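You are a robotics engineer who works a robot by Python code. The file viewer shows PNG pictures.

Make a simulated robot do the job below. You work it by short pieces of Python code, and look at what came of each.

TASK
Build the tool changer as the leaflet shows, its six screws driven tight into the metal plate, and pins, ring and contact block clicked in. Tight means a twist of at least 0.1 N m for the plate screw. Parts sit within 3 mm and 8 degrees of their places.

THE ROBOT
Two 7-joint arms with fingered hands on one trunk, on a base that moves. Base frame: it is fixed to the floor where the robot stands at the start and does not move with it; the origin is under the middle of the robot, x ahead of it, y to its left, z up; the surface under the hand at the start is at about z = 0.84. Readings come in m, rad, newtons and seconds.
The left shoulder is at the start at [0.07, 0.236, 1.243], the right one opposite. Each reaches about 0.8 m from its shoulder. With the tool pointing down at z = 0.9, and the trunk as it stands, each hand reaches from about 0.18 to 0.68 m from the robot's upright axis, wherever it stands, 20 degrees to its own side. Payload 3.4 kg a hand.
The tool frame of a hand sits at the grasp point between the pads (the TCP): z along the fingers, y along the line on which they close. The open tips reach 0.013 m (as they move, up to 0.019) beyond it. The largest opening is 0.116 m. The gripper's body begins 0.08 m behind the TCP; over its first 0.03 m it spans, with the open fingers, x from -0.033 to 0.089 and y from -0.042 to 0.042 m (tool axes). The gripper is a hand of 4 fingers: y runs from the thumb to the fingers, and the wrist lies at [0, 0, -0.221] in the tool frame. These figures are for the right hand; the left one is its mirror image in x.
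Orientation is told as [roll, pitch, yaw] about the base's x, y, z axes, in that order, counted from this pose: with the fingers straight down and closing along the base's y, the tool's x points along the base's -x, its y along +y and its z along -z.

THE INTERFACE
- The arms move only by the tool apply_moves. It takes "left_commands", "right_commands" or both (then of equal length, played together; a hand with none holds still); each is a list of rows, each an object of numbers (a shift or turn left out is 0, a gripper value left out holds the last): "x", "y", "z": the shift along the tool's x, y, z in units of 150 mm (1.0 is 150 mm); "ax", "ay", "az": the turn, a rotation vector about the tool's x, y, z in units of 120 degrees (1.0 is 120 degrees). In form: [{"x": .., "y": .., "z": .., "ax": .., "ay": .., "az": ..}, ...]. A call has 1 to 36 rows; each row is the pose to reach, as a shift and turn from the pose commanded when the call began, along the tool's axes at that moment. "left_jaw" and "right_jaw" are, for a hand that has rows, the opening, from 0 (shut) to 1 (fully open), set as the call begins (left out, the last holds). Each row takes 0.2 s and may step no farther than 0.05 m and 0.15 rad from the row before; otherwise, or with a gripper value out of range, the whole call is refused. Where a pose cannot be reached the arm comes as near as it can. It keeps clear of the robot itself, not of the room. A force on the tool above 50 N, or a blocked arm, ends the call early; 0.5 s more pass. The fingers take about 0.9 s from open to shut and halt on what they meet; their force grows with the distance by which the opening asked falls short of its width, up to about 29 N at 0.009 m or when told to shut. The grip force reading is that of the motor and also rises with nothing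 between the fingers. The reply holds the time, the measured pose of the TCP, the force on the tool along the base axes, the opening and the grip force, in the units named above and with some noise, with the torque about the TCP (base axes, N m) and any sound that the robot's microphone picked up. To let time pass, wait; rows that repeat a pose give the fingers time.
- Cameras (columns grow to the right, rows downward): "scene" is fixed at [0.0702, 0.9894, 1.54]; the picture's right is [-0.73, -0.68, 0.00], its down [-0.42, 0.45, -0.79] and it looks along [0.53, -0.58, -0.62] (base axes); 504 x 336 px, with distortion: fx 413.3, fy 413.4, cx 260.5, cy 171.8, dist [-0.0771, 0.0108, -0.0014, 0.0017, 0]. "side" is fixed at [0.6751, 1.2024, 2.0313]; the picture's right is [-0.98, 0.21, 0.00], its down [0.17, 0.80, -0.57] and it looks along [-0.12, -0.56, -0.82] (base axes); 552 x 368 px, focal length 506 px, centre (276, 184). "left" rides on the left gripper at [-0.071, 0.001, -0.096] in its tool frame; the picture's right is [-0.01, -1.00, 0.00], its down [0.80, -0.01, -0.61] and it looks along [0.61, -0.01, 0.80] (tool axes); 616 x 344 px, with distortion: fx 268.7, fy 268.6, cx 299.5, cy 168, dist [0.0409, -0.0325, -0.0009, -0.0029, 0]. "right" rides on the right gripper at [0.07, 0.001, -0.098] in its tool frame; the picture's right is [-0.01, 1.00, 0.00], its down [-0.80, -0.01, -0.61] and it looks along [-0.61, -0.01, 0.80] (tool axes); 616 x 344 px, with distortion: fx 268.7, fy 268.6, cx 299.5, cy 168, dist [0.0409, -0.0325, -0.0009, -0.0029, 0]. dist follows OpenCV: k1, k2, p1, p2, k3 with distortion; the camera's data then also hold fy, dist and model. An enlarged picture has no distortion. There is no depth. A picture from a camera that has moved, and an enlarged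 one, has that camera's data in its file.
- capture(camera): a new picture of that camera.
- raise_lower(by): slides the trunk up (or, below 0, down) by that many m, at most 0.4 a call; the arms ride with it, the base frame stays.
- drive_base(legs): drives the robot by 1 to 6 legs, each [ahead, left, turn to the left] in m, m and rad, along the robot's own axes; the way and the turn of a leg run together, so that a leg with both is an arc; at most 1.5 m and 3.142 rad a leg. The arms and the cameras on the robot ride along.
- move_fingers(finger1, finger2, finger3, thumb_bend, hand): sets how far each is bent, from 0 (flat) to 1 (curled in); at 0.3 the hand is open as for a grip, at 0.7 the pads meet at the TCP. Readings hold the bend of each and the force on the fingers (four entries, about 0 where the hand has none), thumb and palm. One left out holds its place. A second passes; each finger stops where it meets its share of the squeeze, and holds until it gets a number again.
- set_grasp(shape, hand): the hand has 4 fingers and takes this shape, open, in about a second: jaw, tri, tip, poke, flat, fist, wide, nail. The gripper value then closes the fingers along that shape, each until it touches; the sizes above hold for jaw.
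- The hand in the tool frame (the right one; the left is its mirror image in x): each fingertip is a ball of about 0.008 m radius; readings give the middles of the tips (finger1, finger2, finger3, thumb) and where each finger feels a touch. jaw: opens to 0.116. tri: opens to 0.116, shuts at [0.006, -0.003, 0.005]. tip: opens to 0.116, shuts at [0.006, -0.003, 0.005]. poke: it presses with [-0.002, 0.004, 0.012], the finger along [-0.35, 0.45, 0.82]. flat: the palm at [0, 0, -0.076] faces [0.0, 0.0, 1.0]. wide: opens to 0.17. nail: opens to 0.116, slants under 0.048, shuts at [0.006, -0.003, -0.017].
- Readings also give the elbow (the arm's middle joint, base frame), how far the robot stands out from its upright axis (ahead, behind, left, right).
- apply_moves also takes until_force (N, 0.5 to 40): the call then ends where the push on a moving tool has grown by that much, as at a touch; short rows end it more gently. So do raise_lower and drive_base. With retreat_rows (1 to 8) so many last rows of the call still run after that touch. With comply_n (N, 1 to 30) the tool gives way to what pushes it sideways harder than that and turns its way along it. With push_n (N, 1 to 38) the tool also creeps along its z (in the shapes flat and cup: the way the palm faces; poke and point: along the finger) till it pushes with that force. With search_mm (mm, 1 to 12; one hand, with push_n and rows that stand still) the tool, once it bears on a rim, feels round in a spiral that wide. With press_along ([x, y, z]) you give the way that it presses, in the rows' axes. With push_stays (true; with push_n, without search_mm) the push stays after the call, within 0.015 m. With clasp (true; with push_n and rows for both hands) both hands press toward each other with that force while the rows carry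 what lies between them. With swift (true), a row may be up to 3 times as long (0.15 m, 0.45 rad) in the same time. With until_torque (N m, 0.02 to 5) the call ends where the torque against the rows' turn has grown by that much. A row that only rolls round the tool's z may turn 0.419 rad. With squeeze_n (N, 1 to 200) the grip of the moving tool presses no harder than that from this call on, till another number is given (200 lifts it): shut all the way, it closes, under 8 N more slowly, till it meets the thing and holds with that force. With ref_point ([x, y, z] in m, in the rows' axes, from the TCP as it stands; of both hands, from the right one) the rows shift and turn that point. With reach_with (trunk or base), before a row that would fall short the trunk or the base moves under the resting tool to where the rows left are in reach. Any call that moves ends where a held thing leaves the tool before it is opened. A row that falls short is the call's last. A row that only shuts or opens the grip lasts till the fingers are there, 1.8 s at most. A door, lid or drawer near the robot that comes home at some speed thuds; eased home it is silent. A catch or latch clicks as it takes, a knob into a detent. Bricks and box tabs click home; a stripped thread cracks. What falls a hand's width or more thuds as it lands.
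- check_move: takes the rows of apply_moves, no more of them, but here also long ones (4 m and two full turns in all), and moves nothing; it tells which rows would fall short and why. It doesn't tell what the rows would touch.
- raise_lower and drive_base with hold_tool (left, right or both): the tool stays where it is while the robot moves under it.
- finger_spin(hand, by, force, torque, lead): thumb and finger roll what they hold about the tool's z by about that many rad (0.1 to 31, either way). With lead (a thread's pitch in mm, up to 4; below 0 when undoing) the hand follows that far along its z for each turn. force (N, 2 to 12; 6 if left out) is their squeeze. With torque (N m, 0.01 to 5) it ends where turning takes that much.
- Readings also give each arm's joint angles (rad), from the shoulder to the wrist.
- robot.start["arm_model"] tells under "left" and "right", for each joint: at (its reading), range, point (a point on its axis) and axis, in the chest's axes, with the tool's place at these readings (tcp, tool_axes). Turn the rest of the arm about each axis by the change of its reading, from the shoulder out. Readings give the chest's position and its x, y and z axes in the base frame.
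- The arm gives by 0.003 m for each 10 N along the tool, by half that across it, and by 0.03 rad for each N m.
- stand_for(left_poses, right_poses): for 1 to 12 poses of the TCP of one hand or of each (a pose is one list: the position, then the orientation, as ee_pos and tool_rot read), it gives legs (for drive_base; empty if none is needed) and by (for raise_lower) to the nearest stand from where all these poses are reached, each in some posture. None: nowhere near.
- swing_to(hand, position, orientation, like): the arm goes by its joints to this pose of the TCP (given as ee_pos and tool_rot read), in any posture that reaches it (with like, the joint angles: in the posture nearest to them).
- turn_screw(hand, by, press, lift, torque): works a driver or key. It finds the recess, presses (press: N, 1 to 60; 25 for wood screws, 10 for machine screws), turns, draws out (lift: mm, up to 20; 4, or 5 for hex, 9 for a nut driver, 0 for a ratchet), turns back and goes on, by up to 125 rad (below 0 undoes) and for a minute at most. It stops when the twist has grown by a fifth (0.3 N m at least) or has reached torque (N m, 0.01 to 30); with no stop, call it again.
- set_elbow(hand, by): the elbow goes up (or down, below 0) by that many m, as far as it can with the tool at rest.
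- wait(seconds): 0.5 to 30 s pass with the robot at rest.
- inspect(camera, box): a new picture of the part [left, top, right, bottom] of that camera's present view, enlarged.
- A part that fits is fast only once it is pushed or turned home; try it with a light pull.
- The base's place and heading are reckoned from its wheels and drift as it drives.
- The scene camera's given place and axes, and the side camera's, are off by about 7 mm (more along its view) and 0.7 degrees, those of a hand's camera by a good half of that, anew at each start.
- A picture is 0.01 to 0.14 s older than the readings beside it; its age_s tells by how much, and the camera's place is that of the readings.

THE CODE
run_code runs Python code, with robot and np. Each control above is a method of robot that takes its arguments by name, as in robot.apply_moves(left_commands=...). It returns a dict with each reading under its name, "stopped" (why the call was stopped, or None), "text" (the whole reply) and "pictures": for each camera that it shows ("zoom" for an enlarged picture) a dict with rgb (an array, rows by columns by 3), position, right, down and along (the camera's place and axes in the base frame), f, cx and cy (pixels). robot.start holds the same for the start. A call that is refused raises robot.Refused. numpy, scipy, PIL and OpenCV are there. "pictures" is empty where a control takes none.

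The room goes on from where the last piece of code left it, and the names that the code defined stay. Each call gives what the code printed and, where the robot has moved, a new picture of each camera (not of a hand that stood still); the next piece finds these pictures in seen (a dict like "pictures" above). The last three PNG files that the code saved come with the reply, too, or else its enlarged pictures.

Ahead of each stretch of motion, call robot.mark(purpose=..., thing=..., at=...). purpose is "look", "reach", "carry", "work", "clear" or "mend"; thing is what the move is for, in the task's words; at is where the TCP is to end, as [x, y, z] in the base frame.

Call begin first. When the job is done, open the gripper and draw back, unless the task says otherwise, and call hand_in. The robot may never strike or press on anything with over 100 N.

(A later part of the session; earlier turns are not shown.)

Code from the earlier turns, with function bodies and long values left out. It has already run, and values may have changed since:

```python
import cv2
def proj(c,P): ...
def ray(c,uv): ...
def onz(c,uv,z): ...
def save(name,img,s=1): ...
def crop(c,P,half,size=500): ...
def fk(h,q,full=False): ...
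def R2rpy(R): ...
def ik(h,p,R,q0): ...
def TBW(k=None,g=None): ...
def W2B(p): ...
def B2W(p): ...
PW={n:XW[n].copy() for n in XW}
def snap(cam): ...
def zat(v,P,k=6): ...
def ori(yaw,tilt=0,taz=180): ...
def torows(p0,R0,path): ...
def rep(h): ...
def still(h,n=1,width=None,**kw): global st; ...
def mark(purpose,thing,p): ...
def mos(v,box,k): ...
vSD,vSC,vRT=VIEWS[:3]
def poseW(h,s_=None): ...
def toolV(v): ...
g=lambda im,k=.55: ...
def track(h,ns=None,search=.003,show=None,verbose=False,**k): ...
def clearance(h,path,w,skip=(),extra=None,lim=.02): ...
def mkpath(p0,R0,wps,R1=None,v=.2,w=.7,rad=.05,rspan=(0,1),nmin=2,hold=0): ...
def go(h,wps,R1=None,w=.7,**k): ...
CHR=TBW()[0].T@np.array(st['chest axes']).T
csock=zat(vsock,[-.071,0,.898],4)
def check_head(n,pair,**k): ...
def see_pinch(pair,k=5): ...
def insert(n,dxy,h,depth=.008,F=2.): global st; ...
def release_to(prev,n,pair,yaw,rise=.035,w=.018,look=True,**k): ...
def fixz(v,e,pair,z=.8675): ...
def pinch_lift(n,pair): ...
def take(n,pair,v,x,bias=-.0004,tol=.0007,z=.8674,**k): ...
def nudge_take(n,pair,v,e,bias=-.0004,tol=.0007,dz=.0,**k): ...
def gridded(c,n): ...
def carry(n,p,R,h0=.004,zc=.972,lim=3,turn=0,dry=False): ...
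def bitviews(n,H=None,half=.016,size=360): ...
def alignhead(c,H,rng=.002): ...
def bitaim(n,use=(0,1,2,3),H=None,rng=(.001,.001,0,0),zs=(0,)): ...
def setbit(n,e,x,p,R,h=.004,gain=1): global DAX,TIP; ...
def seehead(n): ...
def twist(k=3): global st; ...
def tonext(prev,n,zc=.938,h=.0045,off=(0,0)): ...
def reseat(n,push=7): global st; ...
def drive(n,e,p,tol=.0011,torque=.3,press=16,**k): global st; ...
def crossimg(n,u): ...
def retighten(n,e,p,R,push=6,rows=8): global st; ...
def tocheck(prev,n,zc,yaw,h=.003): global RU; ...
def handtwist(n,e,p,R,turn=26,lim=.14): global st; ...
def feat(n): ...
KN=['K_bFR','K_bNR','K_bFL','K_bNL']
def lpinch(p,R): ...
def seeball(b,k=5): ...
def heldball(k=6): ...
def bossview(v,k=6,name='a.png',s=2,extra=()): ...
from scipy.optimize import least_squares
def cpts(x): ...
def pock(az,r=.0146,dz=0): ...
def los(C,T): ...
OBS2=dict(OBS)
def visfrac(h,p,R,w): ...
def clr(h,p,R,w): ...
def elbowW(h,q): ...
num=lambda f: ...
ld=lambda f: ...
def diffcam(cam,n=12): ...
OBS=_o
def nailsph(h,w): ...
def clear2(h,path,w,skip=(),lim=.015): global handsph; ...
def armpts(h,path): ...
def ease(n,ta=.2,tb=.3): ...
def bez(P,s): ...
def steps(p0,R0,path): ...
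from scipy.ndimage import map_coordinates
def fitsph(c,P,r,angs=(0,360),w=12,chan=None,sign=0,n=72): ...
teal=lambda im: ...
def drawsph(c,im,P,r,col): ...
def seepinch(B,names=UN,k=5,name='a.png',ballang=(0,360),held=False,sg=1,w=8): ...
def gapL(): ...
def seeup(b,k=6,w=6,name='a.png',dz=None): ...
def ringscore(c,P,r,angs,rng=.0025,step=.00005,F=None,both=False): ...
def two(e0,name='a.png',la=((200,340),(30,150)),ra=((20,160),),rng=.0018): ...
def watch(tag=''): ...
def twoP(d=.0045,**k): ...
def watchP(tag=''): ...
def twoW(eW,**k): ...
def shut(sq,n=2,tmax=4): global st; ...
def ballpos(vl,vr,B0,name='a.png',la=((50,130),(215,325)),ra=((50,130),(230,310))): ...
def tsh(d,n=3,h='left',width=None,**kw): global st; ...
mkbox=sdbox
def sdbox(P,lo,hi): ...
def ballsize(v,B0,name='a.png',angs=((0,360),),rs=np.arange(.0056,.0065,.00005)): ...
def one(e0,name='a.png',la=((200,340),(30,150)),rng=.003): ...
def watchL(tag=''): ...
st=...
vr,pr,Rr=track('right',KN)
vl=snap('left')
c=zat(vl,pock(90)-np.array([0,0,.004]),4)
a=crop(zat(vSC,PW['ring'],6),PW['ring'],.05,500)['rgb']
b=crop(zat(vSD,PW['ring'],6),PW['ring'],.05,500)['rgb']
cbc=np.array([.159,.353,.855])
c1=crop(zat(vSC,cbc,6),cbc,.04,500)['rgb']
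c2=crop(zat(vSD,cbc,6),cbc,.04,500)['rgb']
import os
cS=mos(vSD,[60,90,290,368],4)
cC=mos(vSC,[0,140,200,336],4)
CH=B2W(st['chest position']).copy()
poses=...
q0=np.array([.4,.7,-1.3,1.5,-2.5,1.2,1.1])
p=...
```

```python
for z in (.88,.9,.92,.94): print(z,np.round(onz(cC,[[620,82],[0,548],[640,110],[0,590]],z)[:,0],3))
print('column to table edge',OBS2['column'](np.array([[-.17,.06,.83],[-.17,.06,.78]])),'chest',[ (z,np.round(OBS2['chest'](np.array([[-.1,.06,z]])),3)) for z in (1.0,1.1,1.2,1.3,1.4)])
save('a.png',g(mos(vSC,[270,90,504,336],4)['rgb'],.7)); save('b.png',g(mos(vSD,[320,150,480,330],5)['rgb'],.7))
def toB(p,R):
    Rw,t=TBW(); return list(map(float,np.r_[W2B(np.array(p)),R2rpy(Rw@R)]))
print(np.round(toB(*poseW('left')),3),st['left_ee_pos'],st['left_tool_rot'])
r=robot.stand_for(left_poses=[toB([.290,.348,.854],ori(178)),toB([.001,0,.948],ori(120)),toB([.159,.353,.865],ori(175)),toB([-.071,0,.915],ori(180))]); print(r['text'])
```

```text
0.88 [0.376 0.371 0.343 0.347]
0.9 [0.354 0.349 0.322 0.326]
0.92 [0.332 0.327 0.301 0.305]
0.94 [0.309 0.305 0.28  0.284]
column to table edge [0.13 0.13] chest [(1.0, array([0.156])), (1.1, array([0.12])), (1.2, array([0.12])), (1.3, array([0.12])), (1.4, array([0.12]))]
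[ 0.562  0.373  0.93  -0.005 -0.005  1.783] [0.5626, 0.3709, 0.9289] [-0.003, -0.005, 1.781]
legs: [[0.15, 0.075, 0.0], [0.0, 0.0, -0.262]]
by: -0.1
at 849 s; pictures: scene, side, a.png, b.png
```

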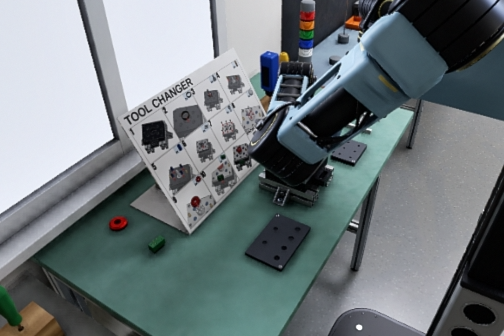

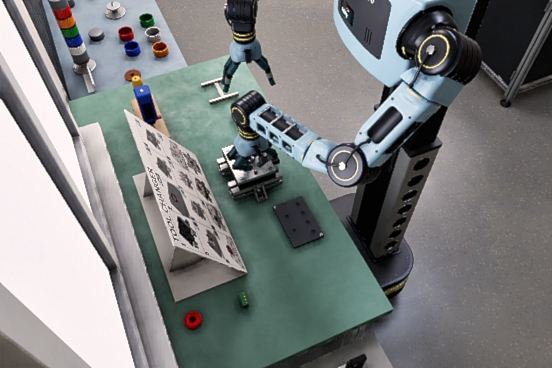

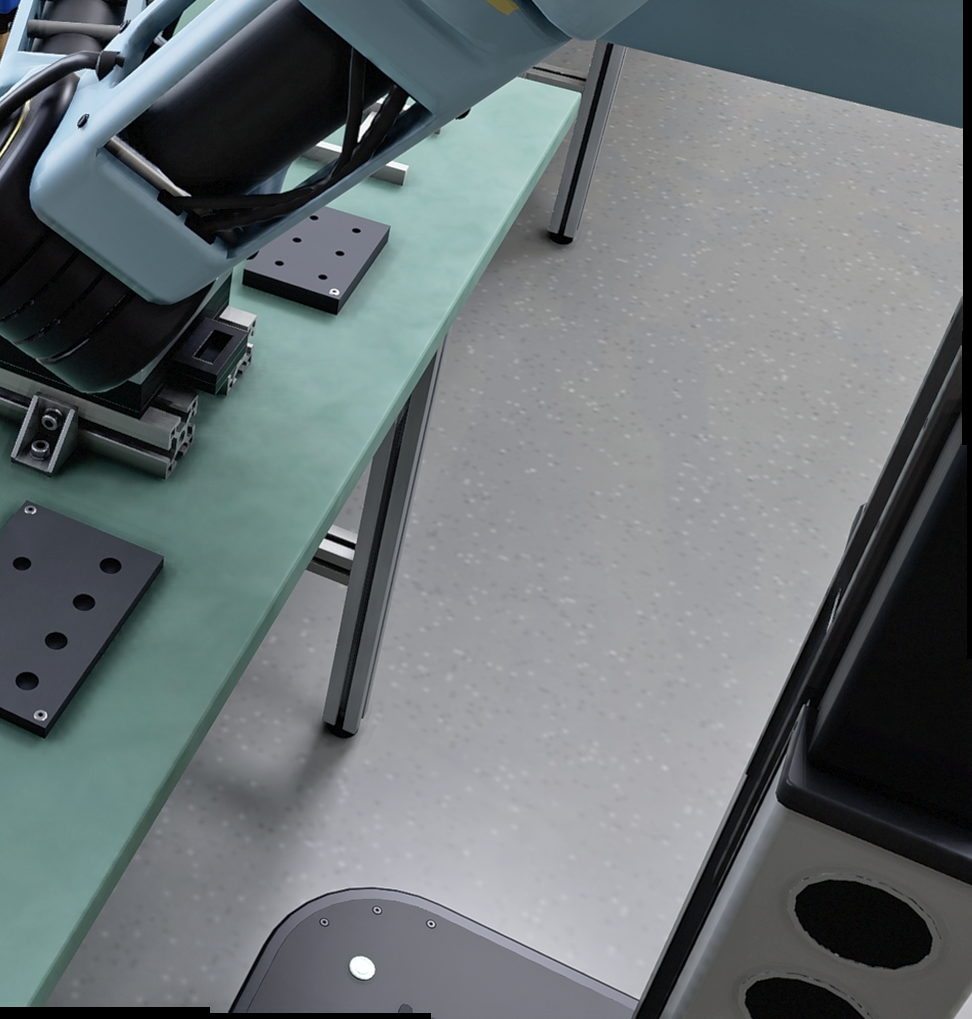

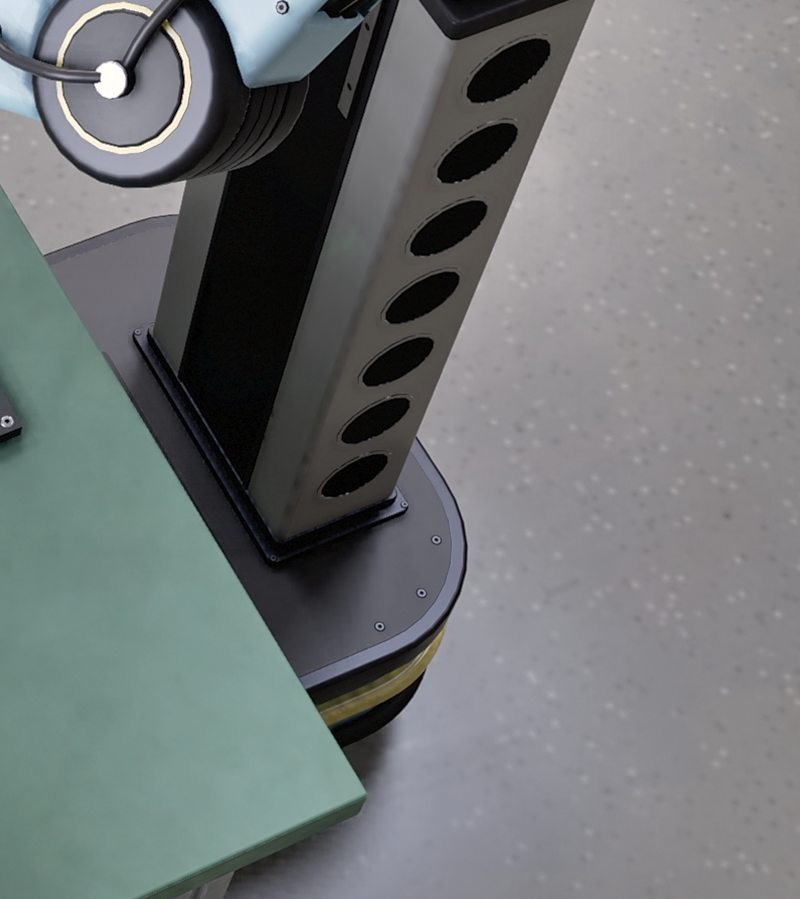

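```python
cA=mos(vSC,[270,90,504,336],4); cB=mos(vSD,[320,150,480,330],5)
def vplane(c,uv):
    d=ray(c,uv)[0]; n=np.array([-d[1],d[0]]); n/=np.linalg.norm(n); return n,n@c['position'][:2]
for a,b in (([690,960],[275,545]),([660,960],[250,490])):
    n1,k1=vplane(cA,a); n2,k2=vplane(cB,b); print(np.linalg.solve([n1,n2],[k1,k2]))
for z in (.15,.2,.25): print(z,onz(cB,[[272,560],[135,332],[407,508]],z)[:,:2].round(3).tolist(), onz(cA,[[235,1005],[370,888]],z)[:,:2].round(3).tolist())
for du,dz in ((.12,0),(.13,0),(.14,0),(.15,0)):
    q,e=ik('left',CHR.T@(np.array([.290,.348,.854])-CH-[du,0,dz]),CHR.T@ori(178),np.array([.4,.7,-1.3,1.,-2.5,1.2,2.5])); print(du,dz,round(e,2),np.round(q,2))
```

```text
[-0.425   0.1699]
[-0.4163  0.1355]
0.15 [[-0.463, 0.137], [-0.465, -0.101], [-0.589, 0.141]] [[-0.145, -0.031], [-0.207, -0.203]]
0.2 [[-0.443, 0.156], [-0.445, -0.077], [-0.566, 0.16]] [[-0.153, -0.003], [-0.212, -0.169]]
0.25 [[-0.423, 0.174], [-0.425, -0.052], [-0.543, 0.178]] [[-0.161, 0.025], [-0.217, -0.135]]
0.12 0 0.0 [ 0.85  0.28 -1.01  0.38 -2.13  1.05  1.61]
0.13 0 0.0 [ 0.79  0.37 -1.04  0.58 -2.14  1.08  1.7 ]
0.14 0 0.0 [ 0.75  0.44 -1.05  0.71 -2.14  1.1   1.76]
0.15 0 0.0 [ 0.72  0.49 -1.07  0.81 -2.14  1.1   1.81]
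at 849 s; pictures: 5940_zoom.png, 5941_zoom.png, 5942_zoom.png
```

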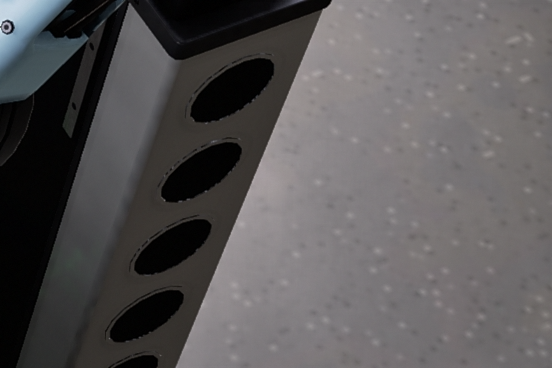

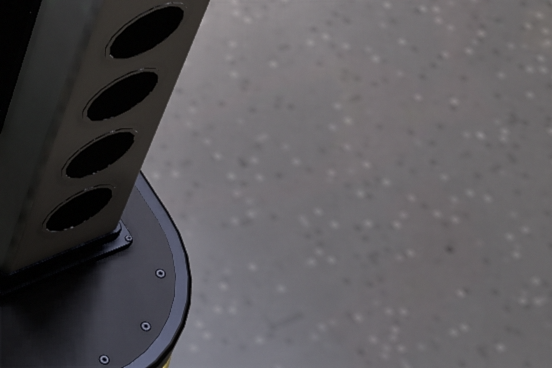

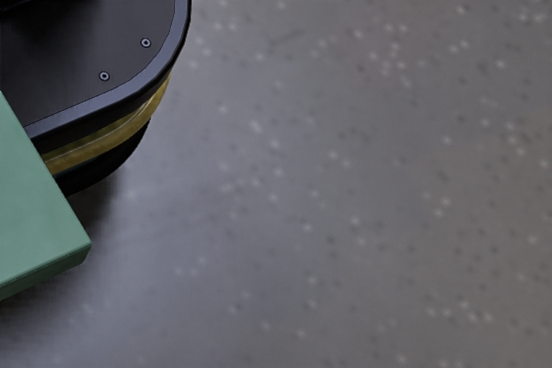

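```python
OBS['sill']=mkbox([.35,-.35,.872],[.6,1.0,.902]); OBS['window']=mkbox([.44,-2,0],[.7,2,2.5])
p,R=poseW('left'); R1=ori(178,0,0); P1=np.array([.12,.36,.99])
wps=[p+np.array([0,0,.05]),np.array([.03,.25,1.0]),P1]
path=mkpath(p,R,wps,R1,.22,.8,.04,(.15,1),2,0); c=clear2('left',path,.012,lim=.04); print(len(path),robot.check_move(left_commands=torows(p,R,path))['text'].split('\n')[0])
D=np.array([.14,.04,0]); c=clear2('left',[(P1,R1),(P1+D,R1)],.012,lim=.06)
pr,Rr=poseW('right'); c=clearance('right',[(pr,Rr),(pr+D,Rr)],.116,lim=.08)
mark('reach','red ring',[.29,.348,.854])
go('left',wps,R1,v=.22,w=.8,rad=.04,rspan=(.15,1))
vr,pr,Rr=track('right',KN); bossview(vr,name='b.png')
```

```text
clearance {'fixture': (32.8, 0.0, -17), 'rod': (8.0, 0.0, -17), 'pinL': (19.7, 0.0, -17), 'bNL': (31.1, 0.0, -17), 'bFL': (31.2, 0.0, -17), 'boss': (15.0, 0.0, -17), 'plate': (32.8, 0.0, -17), 'pNL': (34.8, 0.0, -19), 'pFM': (36.1, 0.0, -19), 'pFL': (34.5, 0.0, -19), 'pNM': (36.2, 0.0, -21)}
14 every row is in reach
  clearance {'leaflet': (28.5, 0.5, -40)}
  clearance {'leaflet': (69.9, 1.0, 4), 'blue': (52.3, 1.0, -44)}
Traceback (most recent call last):
  File "code396", line 8, in <module>
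    go('left',wps,R1,v=.22,w=.8,rad=.04,rspan=(.15,1))
    ~~^^^^^^^^^^^^^^^^^^^^^^^^^^^^^^^^^^^^^^^^^^^^^^^^
  File "code63", line 20, in go
    def go(h,wps,R1=None,w=.7,**k): return _go(h,wps,R1,w=w,**k)
                                           ~~~^^^^^^^^^^^^^^^^^^
  File "code16", line 46, in go
    st=robot.apply_moves(**a,**kw)
Refused: row 4 steps farther than a row can; nothing moved
at 849 s; pictures: scene, side
```

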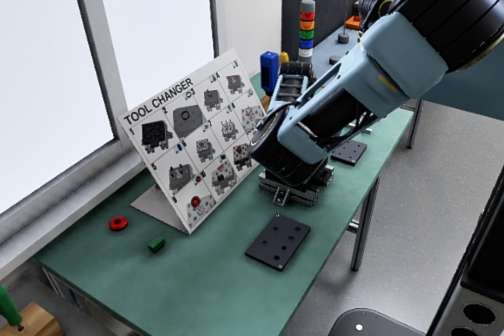

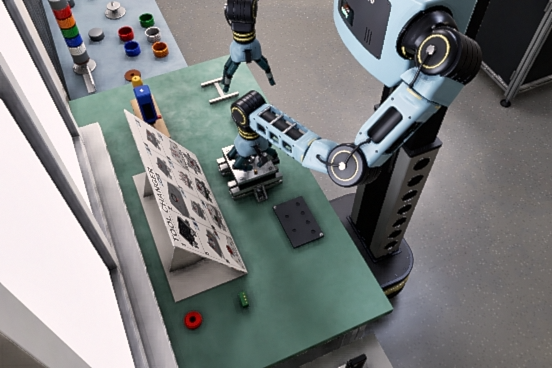

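```python
go('left',wps,R1,v=.2,w=.65,rad=.04,rspan=(.15,1))
vr,pr,Rr=track('right',KN); bossview(vr,name='b.png')
```

```text
left t 852.9 W [118.7 358.8 986.1] rpy [  0.28  -0.29 177.65] F [-0.4 -0.2  0.5] T [-0.01  0.    0.01] w 0.0122 ff [0.0, 0.1, 0.0, 0.0, 0.0, 0.0] stop None
   tips [[-18.9, 13.6, -17.9], [20.0, 14.3, -17.8], [18.4, -13.9, -18.4], [-18.9, -13.1, -17.5]] q [0.545, 0.728, -0.67, 1.463, -2.26, 1.555, 1.946] elbow [-0.17  0.47  1.23] chest z 1.4059
   > left joints allow a turn about the tool's z of: [5.061, -1.396]
   > stops so far: 1, the hardest at 62 N
  seen right 3 [ -75.51 -175.1  1028.79] [-0.23 -7.91 77.68] d [-0.   0.3  0.7  1.1 -0.   0.2]
at 853 s; pictures: scene, left, side, b.png
```

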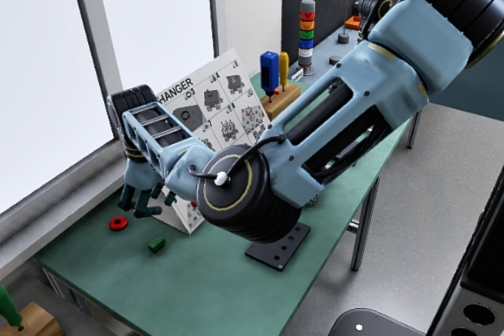

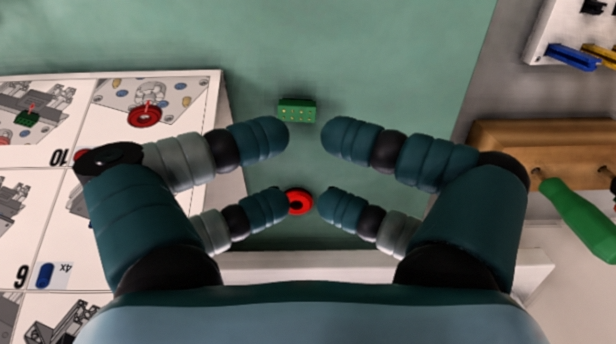

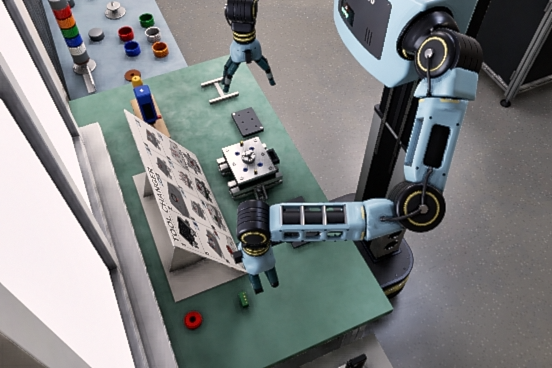

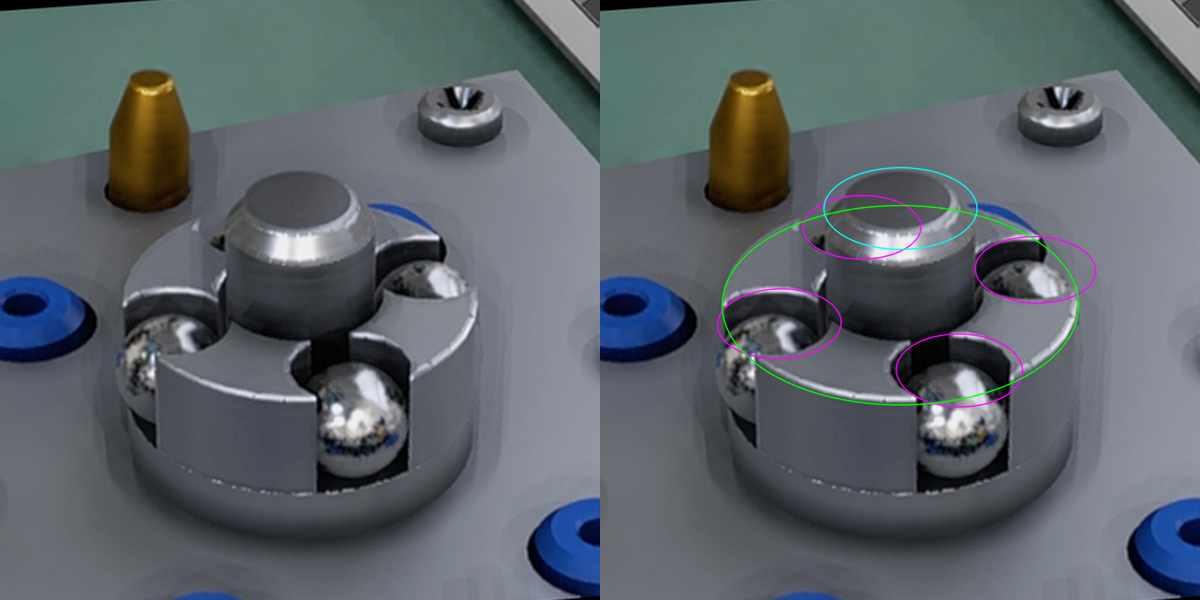

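```python
vP1=snap('left'); cbP1=zat(vP1,[.159,.353,.857],6); rgP1=zat(vP1,[.29,.348,.85],6)
lf=mos(vP1,[0,60,230,190],5); save('a.png',np.ascontiguousarray(lf['rgb'][::-1,::-1]))
skR=zat(vr,[-.071,0,.895],5)
save('b.png',np.hstack([g(crop(cbP1,[.159,.353,.855],.028,650)['rgb'],.7),g(crop(skR,[-.071,0,.895],.035,650)['rgb'],.5)]))
save('c.png',g(crop(csock,[-.071,0,.895],.035,800)['rgb'],.5) if csock['position'] is not None else None)
```

```text
at 853 s; pictures: a.png, b.png, c.png
```

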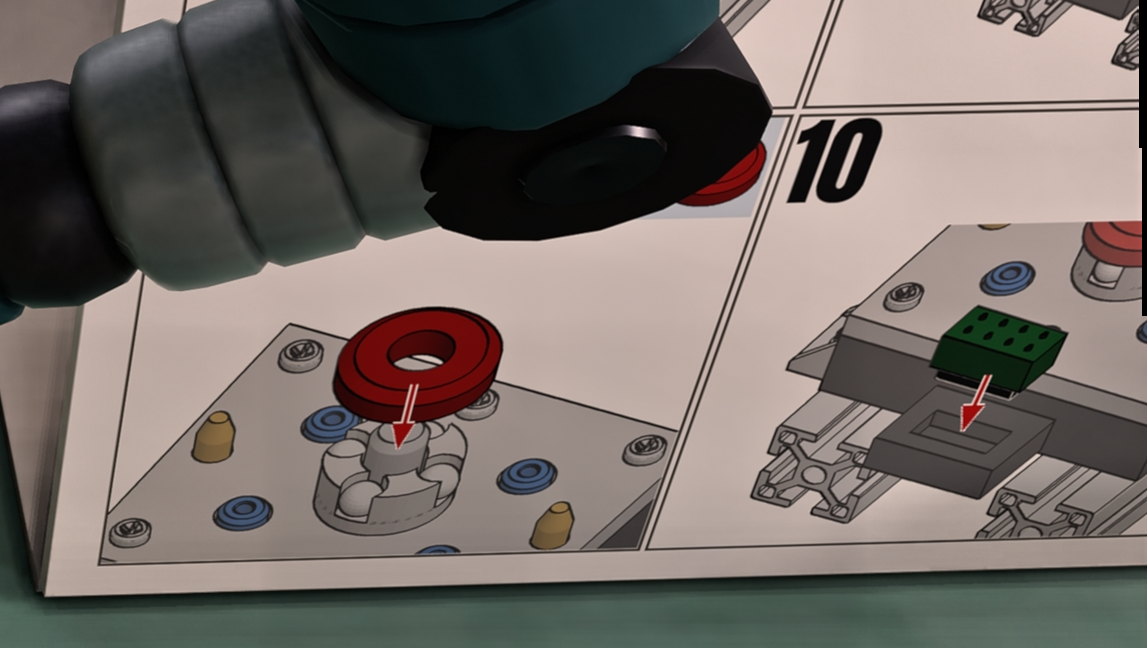

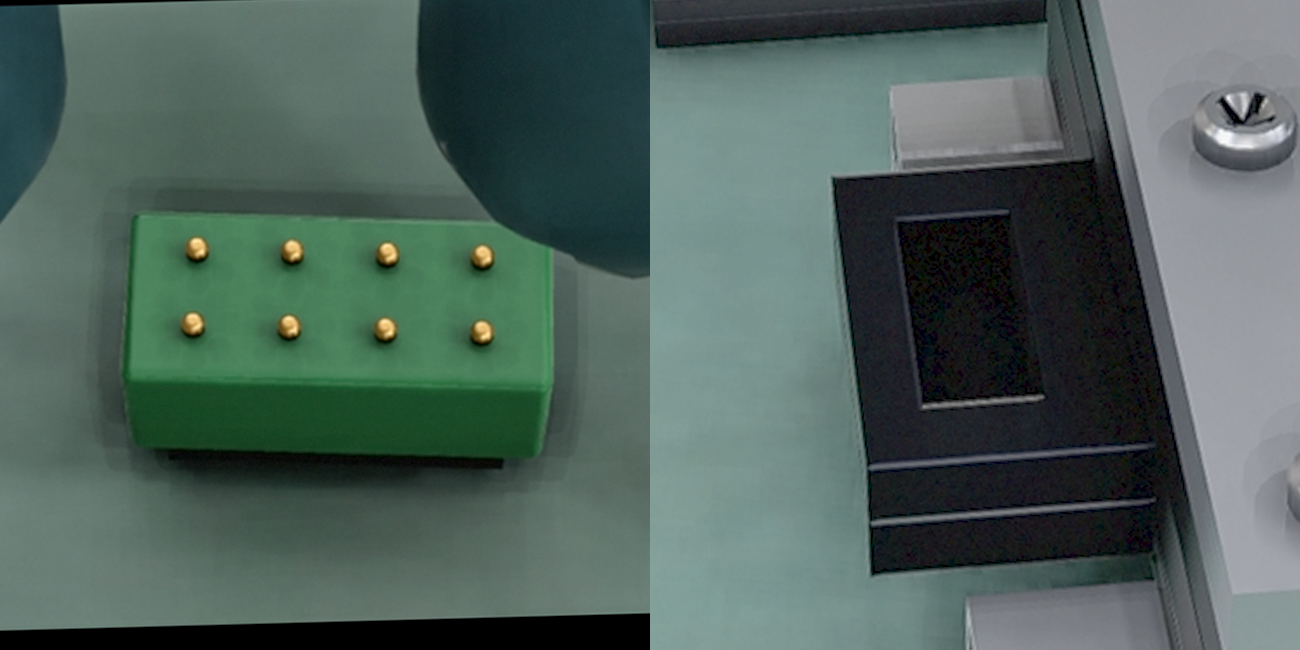

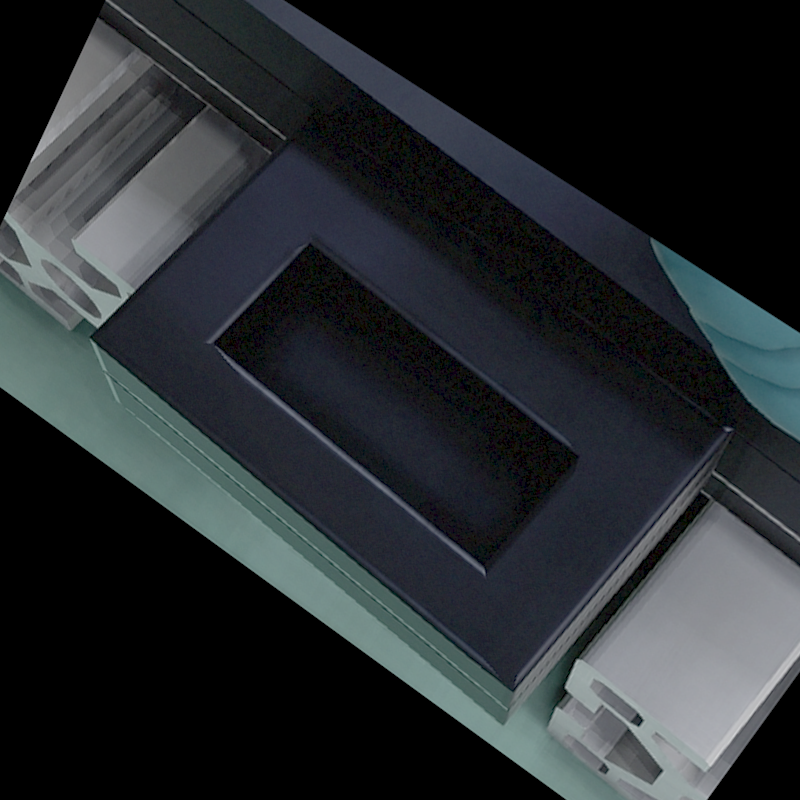

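```python
RB0=list(st['robot x, y, heading'])
mark('reach','red ring',[.29,.348,.854])
st=robot.drive_base(legs=[[.14,.04,0]]); rep('left'); print(st['robot x, y, heading'], poseW('right')[0])
st=robot.set_grasp(shape='jaw',hand='left'); rep('left')
vl=snap('left'); rg2=zat(vl,[.29,.348,.85],6); save('a.png',g(crop(rg2,[.29,.348,.85],.035,700)['rgb'],.7))
```

```text
left t 855.1 W [260.1 396.9 987.8] rpy [  0.32  -0.19 177.8 ] F [ 0.2  0.7 -0.6] T [-0.01  0.03 -0.03] w 0.0122 ff [0.1, 0.0, 0.0, 0.0, 0.1, 0.1] stop None
   tips [[-18.9, 13.6, -17.9], [20.0, 14.3, -17.8], [18.4, -13.9, -18.4], [-18.9, -13.1, -17.5]] q [0.546, 0.726, -0.67, 1.461, -2.26, 1.555, 1.944] elbow [-0.03  0.5   1.23] chest z 1.4059
   > stops so far: 1, the hardest at 62 N
[0.3228, 0.3879, 0.201] [ 0.0659 -0.1385  1.0296]
left t 856.0 W [261.7 398.4 986.9] rpy [  0.44  -0.3  177.83] F [-0.3 -0.5 -0.1] T [-0.03 -0.   -0.02] w 0.1131 ff [0.1, 0.0, 0.0, 0.1, 0.1, 0.0] stop None
   tips [[-19.1, 63.3, 5.5], [19.6, 61.7, 4.8], [18.9, -62.0, 5.2], [-18.5, -63.3, 4.6]] q [0.546, 0.724, -0.67, 1.459, -2.262, 1.555, 1.944] elbow [-0.03  0.5   1.23] chest z 1.4062
   > stops so far: 1, the hardest at 62 N
at 856 s; pictures: scene, right, left, side, a.png
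```

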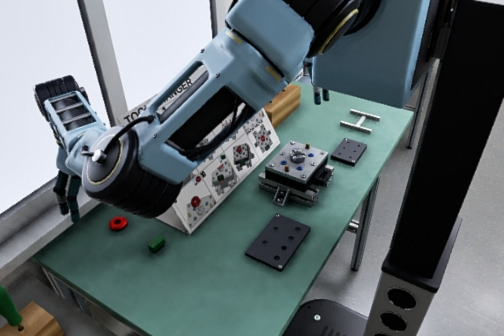

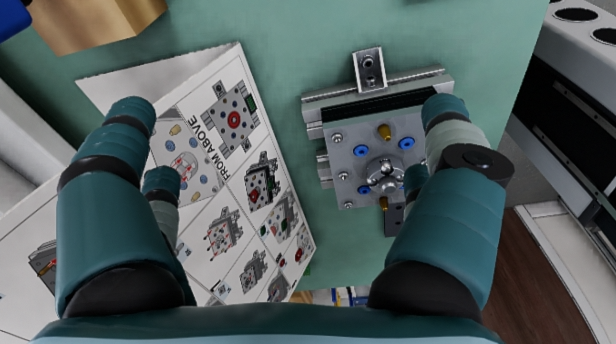

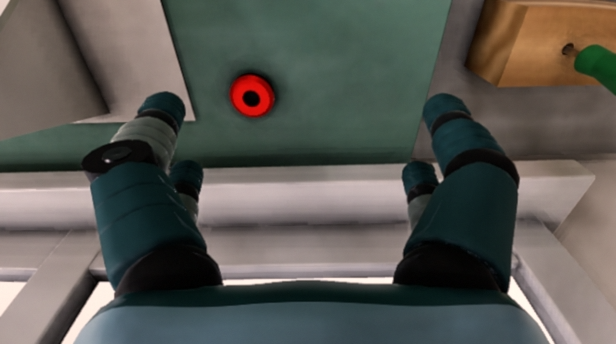

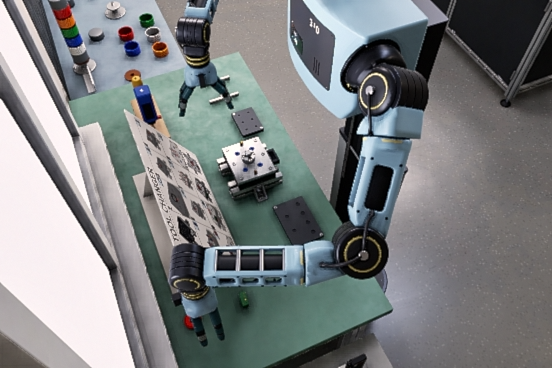

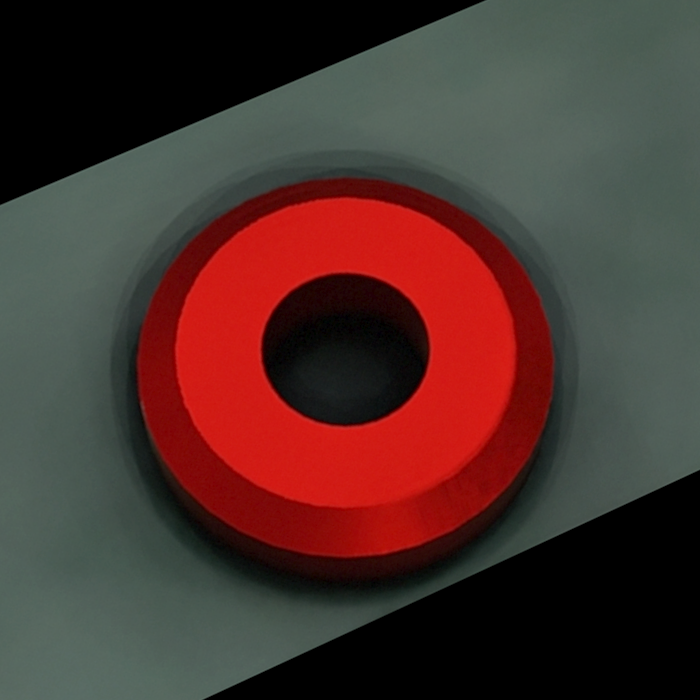

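```python
def circpts(C,ax,r,dz,t):
    ax=np.array([ax[0],ax[1],1.]); ax/=np.linalg.norm(ax); x=np.cross([0,1.,0],ax); x/=np.linalg.norm(x); y=np.cross(ax,x)
    dirs=np.cos(t)[:,None]*x+np.sin(t)[:,None]*y; return C+dz*ax+r*dirs,dirs
def ringfit(cs,C0,circs,sig=(.005,.005,.005,1e-4,1e-4),free=None,name='a.png',ws=(.002,.0008,.0004),half=.03,ax0=(0,0)):
    """circs: list of (r,dz,sign,arc) sign: +1 red inside, -1 red outside; arc rel. to camera azimuth (deg) list"""
    n=len(circs); fr=np.zeros(2*n)+1e-7 if free is None else np.array(free,float).ravel()+1e-7
    x0=np.r_[C0,ax0,np.array([c_[:2] for c_ in circs]).ravel()]; sg=np.r_[sig,fr]; y=np.zeros(len(sg))
    Fs=[cv2.GaussianBlur(c['rgb'].astype(np.float32),(0,0),.8) for c in cs]; Fs=[f[...,0] for f in Fs]
    for w in ws:
        x=x0+y*sg; obs=[]
        for ci,(c,F) in enumerate(zip(cs,Fs)):
            az=np.arctan2(*(c['position']-x[:3])[1::-1]); H,Wd=F.shape; rgb=c['rgb'].astype(int)
            for k,(r,dz,s,arcs) in enumerate(circs):
                t=az+np.radians(np.concatenate([np.arange(a,b,4.) for a,b in arcs])); P,d=circpts(x[:3],x[3:5],x[5+2*k],x[6+2*k],t); rr=np.arange(-w,w+1e-9,.00002)
                for Pi,di,ti in zip(P,d,t):
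                    q=proj(c,Pi+rr[:,None]*di)
                    if q.min()<2 or q[:,0].max()>Wd-3 or q[:,1].max()>H-3: continue
                    gr=-s*np.gradient(map_coordinates(F,[q[:,1],q[:,0]],order=1)); i=gr.argmax(); px=np.linalg.norm(q[-1]-q[0])/len(rr)
                    qq=proj(c,Pi+(rr[i]-s*.0005)*di); col=rgb[int(np.clip(qq[1],0,H-1)),int(np.clip(qq[0],0,Wd-1))]
                    if 0<i<len(rr)-1 and gr[i]/px>2 and col[0]>1.8*col[1]: obs.append((ci,k,ti,q[i]))
        def res(y):
            x=x0+y*sg; out=[]
            for ci,c in enumerate(cs):
                for k in range(n):
                    o=[(t,q) for a,b,t,q in obs if a==ci and b==k]
                    if not o: continue
                    t=np.array([a for a,b in o]); q=np.array([b for a,b in o]); p0=proj(c,circpts(x[:3],x[3:5],x[5+2*k],x[6+2*k],t)[0]).reshape(-1,2); p1=proj(c,circpts(x[:3],x[3:5],x[5+2*k],x[6+2*k],t+.01)[0]).reshape(-1,2); T=p1-p0; T/=np.linalg.norm(T,axis=1)[:,None]
                    out.append((q-p0)[:,0]*T[:,1]-(q-p0)[:,1]*T[:,0])
            d=np.concatenate(out); return np.r_[np.sign(d)*np.sqrt(np.log1p((d/.7)**2)),y]
        s_=least_squares(res,y,x_scale='jac'); y=s_.x
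    x=x0+y*sg; ims=[]
    for c in cs:
        cc=crop(c,x[:3],half,600); im=g(cc['rgb'],.7)
        for k in range(n):
            q=proj(cc,circpts(x[:3],x[3:5],x[5+2*k],x[6+2*k],np.linspace(0,2*np.pi,90))[0])
            for p_ in q: cv2.circle(im,tuple(np.round(p_*16).astype(int).tolist()),12,(0,255,255),-1,cv2.LINE_AA,4)
        ims.append(im)
    save(name,np.hstack(ims)); print('ring C',np.round(x[:3]*1000,2),'tilt',np.round(np.degrees(x[3:5]),2),'circ',np.round(x[5:]*1000,2),'n',len(obs),'rms',round(float(np.sqrt(np.mean(s_.fun[:-len(y)]**2))),2)); return x
RC=[(.0083,0,-1,[(0,360)]),(.017,0,1,[(0,360)]),(.021,-.004,1,[(0,360)])]
x=ringfit([rg2],[.29,.3483,.8515],RC,free=[[.0005,0],[.0005,0],[0,.001]])
x1=ringfit([rgP1],[.29,.3483,.8515],RC,free=[[.0005,0],[.0005,0],[0,.001]],name='b.png')
x2=ringfit([rg2,rgP1],[.29,.3483,.8515],RC,free=[[.0005,0],[.0005,0],[.0005,.001]],name='c.png')
```

```text
ring C [290.23 348.42 850.38] tilt [-0. -0.] circ [ 8.41  0.   17.   -0.   21.   -2.94] n 267 rms 0.42
ring C [289.58 345.87 848.51] tilt [ 0. -0.] circ [ 8.39 -0.   17.01  0.   21.   -3.06] n 192 rms 0.45
ring C [291.25 347.89 847.86] tilt [-0. -0.] circ [ 8.5   0.   17.18 -0.   21.22 -2.97] n 309 rms 0.5
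at 856 s; pictures: a.png, b.png, c.png
```

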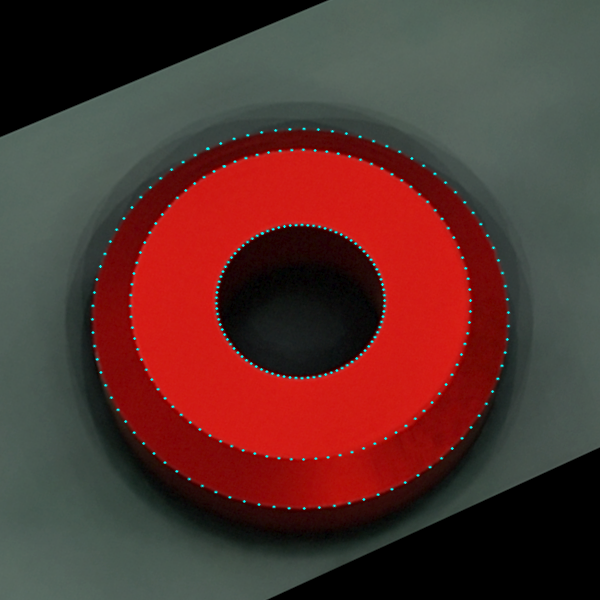

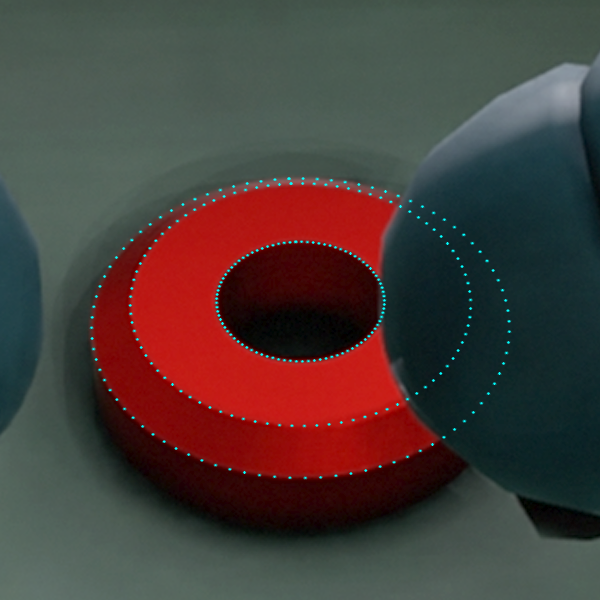

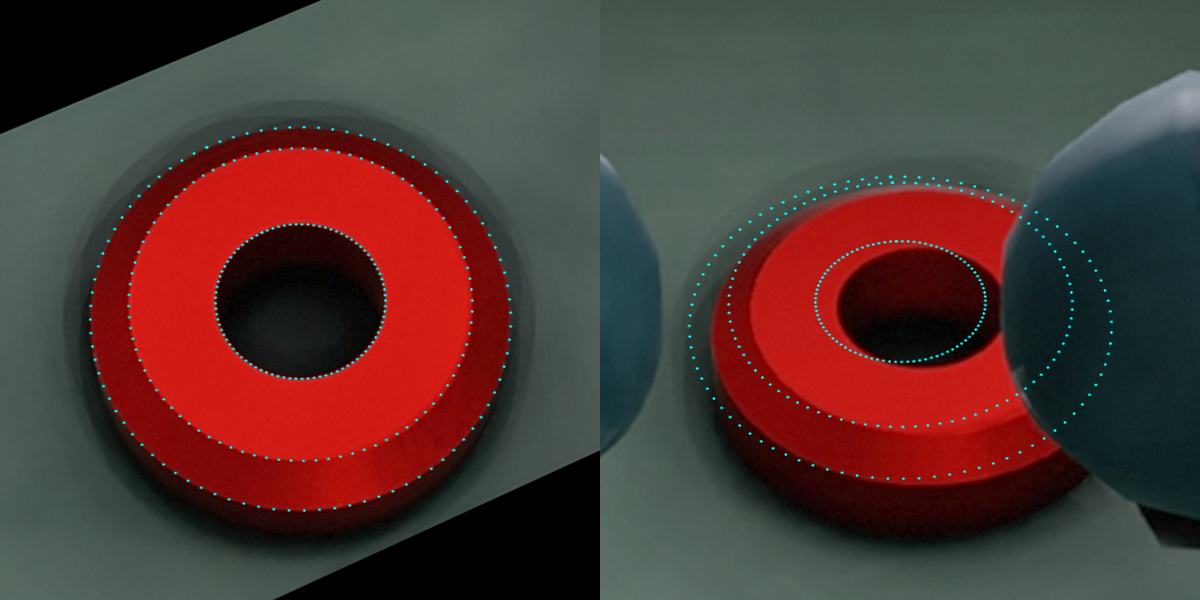

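```python
RC=[(.0084,0,-1,[(0,360)]),(.017,0,1,[(0,360)]),(.021,-.003,1,[(0,360)])]
RG=x[:3].copy(); p,R=poseW('left'); R1=ori(178,0,0); tgt=np.array([RG[0],RG[1],.866])
wps=[tgt+np.array([-.002,.012,.06]),tgt]
path=mkpath(p,R,wps,R1,.12,.6,.04,(0,1),2,0); c=clearance('left',[(p,R)]+path+[(tgt-[0,0,.013],R1)],.048,skip=('ring',),lim=.04); print(len(path),robot.check_move(left_commands=torows(p,R,path+[(tgt-[0,0,.015],R1)]))['text'].split('\n')[0])
CH=B2W(st['chest position']).copy(); q,e=ik('left',CHR.T@(tgt-[0,0,.013]-CH),CHR.T@R1,np.array(st['left_joint angles'])); print(np.round(q,2))
```

```text
clearance {'leaflet': (6.9, 0.9, -221), 'table': (-0.6, 1.0, 4), 'sill': (27.2, 0.9, -35)}
9 every row is in reach
[ 0.67  0.33 -0.81  0.74 -2.4   1.18  1.79]
at 856 s; pictures: scene, side
```

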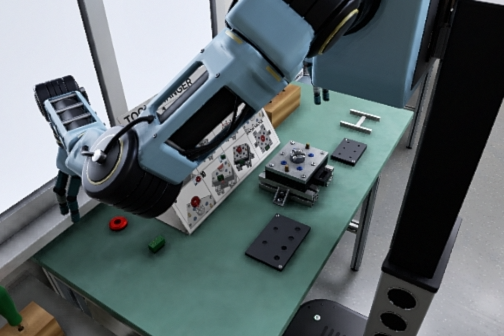

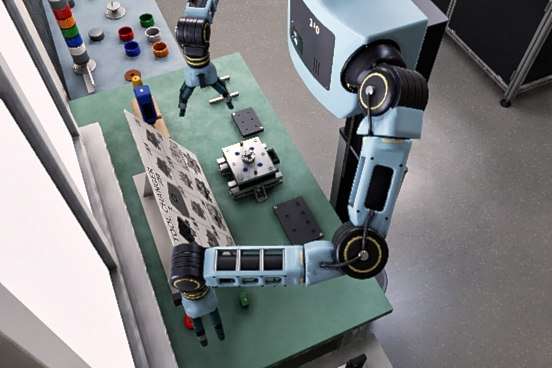

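```python
pos,Rt,Pj,Aj=fk('left',np.array(st['left_joint angles']),True); Pw=Pj@CHR.T+CH; Aw=Aj@CHR.T; print(np.round(Pw,3),np.round(Aw,2))
Wc=p+R@np.array([0,0,-.221]); print(Wc)
ims=[]
for v_ in (vSD,vSC):
    c=zat(v_,Wc,3); cc=crop(c,Wc,.12,720); im=g(cc['rgb'],.7); drawsph(cc,im,Wc,.058,(255,255,0)); drawsph(cc,im,Wc,.04,(0,255,255))
    for a_ in (Aw[5],Aw[4]):
        q_=proj(cc,np.array([Wc-a_*.05,Wc+a_*.05])).astype(int); cv2.line(im,tuple(q_[0].tolist()),tuple(q_[1].tolist()),(255,0,255),1)
    q_=proj(cc,PW['lf_TL']); cv2.circle(im,tuple(q_.astype(int).tolist()),5,(255,0,0),1); ims.append(im)
save('a.png',np.hstack(ims))
pos,Rt,Pj,Aj=fk('left',q,True); print(np.round(Pj@CHR.T+CH,3),np.round(Aj@CHR.T,2))
```

```text
[[-0.16   0.266  1.407]
 [-0.159  0.333  1.407]
 [-0.127  0.387  1.355]
 [-0.025  0.499  1.234]
 [ 0.072  0.48   1.214]
 [ 0.261  0.398  1.21 ]
 [ 0.261  0.398  1.155]] [[-0.01 -1.   -0.  ]
 [ 0.85 -0.01  0.52]
 [-0.4  -0.66  0.64]
 [-0.27 -0.58 -0.77]
 [-0.92  0.4   0.02]
 [ 0.4   0.92 -0.  ]
 [ 0.    0.    1.  ]]
[0.263  0.4001 1.2079]
[[-0.16   0.266  1.407]
 [-0.159  0.333  1.407]
 [-0.111  0.358  1.346]
 [ 0.022  0.398  1.211]
 [ 0.106  0.397  1.154]
 [ 0.29   0.348  1.075]
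 [ 0.29   0.348  1.02 ]] [[-0.01 -1.   -0.  ]
 [ 0.78 -0.01  0.62]
 [-0.59 -0.31  0.74]
 [-0.44 -0.65 -0.62]
 [-0.89  0.23  0.39]
 [ 0.25  0.97  0.  ]
 [-0.    0.    1.  ]]
at 856 s; pictures: a.png
```

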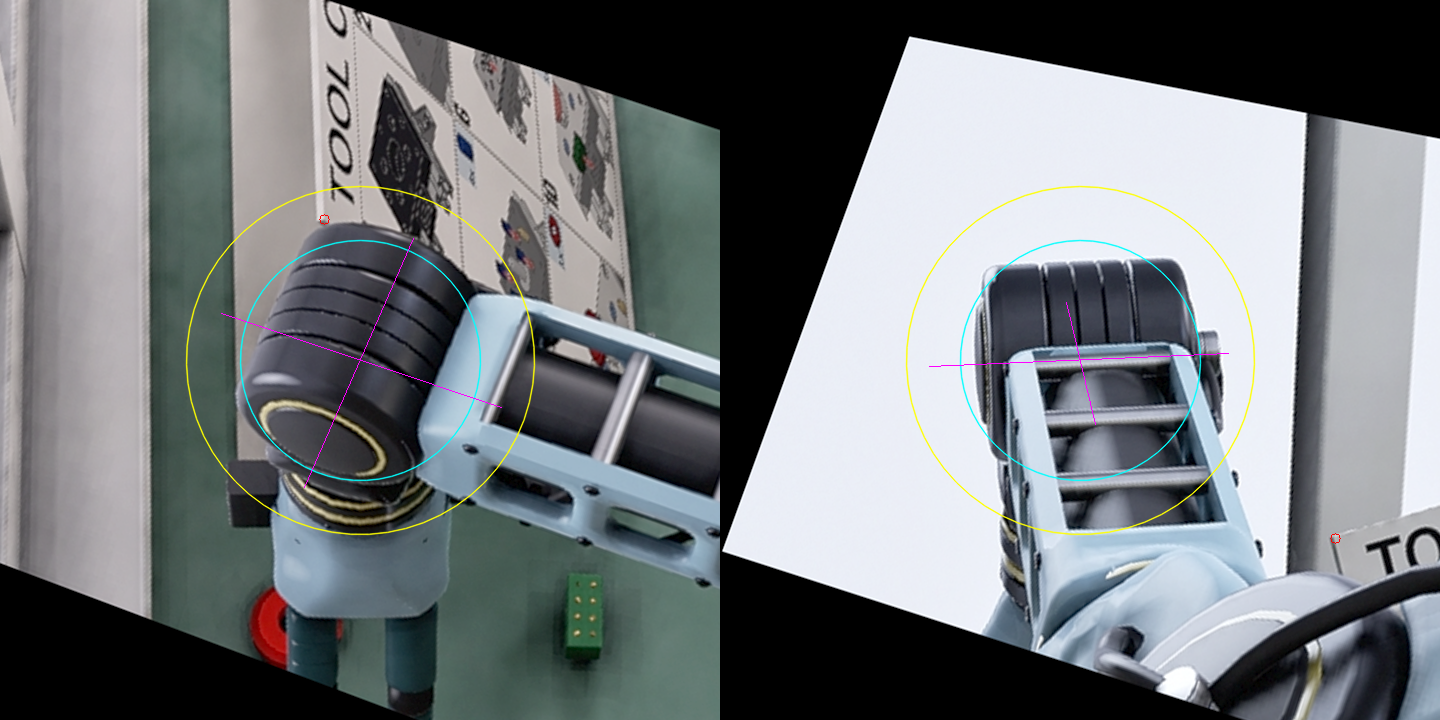

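```python
go('left',wps,R1,width=.048,v=.11,w=.6,rad=.04)
vl=snap('left'); c=zat(vl,RG,3); x=ringfit([c],RG,RC,ws=(.003,.001,.0004)); p,R=toolV(vl); print('ring top in tool',np.round(R.T@(x[:3]-p)*1000,2))
Wc=p+R@np.array([0,0,-.221]); save('b.png',np.hstack([g(crop(zat(v_,Wc,3),Wc,.12,600)['rgb'],.7) for v_ in (vSD,vSC)]))
```

```text
left t 858.3 W [289.6 347.2 865.9] rpy [ -0.04  -0.08 177.78] F [ 0.3  0.1 -0.1] T [-0.02  0.02  0.01] w 0.0478 ff [0.0, 0.0, 0.0, 0.1, 0.1, 0.0] stop None
   tips [[-18.6, 32.4, 5.5], [19.2, 31.4, 5.4], [18.3, -32.0, 4.6], [-18.0, -31.7, 5.7]] q [0.646, 0.379, -0.813, 0.864, -2.4, 1.234, 1.841] elbow [0.02 0.41 1.21] chest z 1.405
   > left joints allow a turn about the tool's z of: [4.887, -1.222]
   > stops so far: 1, the hardest at 62 N
ring C [291.2  348.07 850.19] tilt [0. 0.] circ [ 8.4 -0.  17.  -0.  21.  -3. ] n 261 rms 0.45
ring top in tool [ 1.59 -0.93 15.68]
at 858 s; pictures: scene, left, side, a.png, b.png
```

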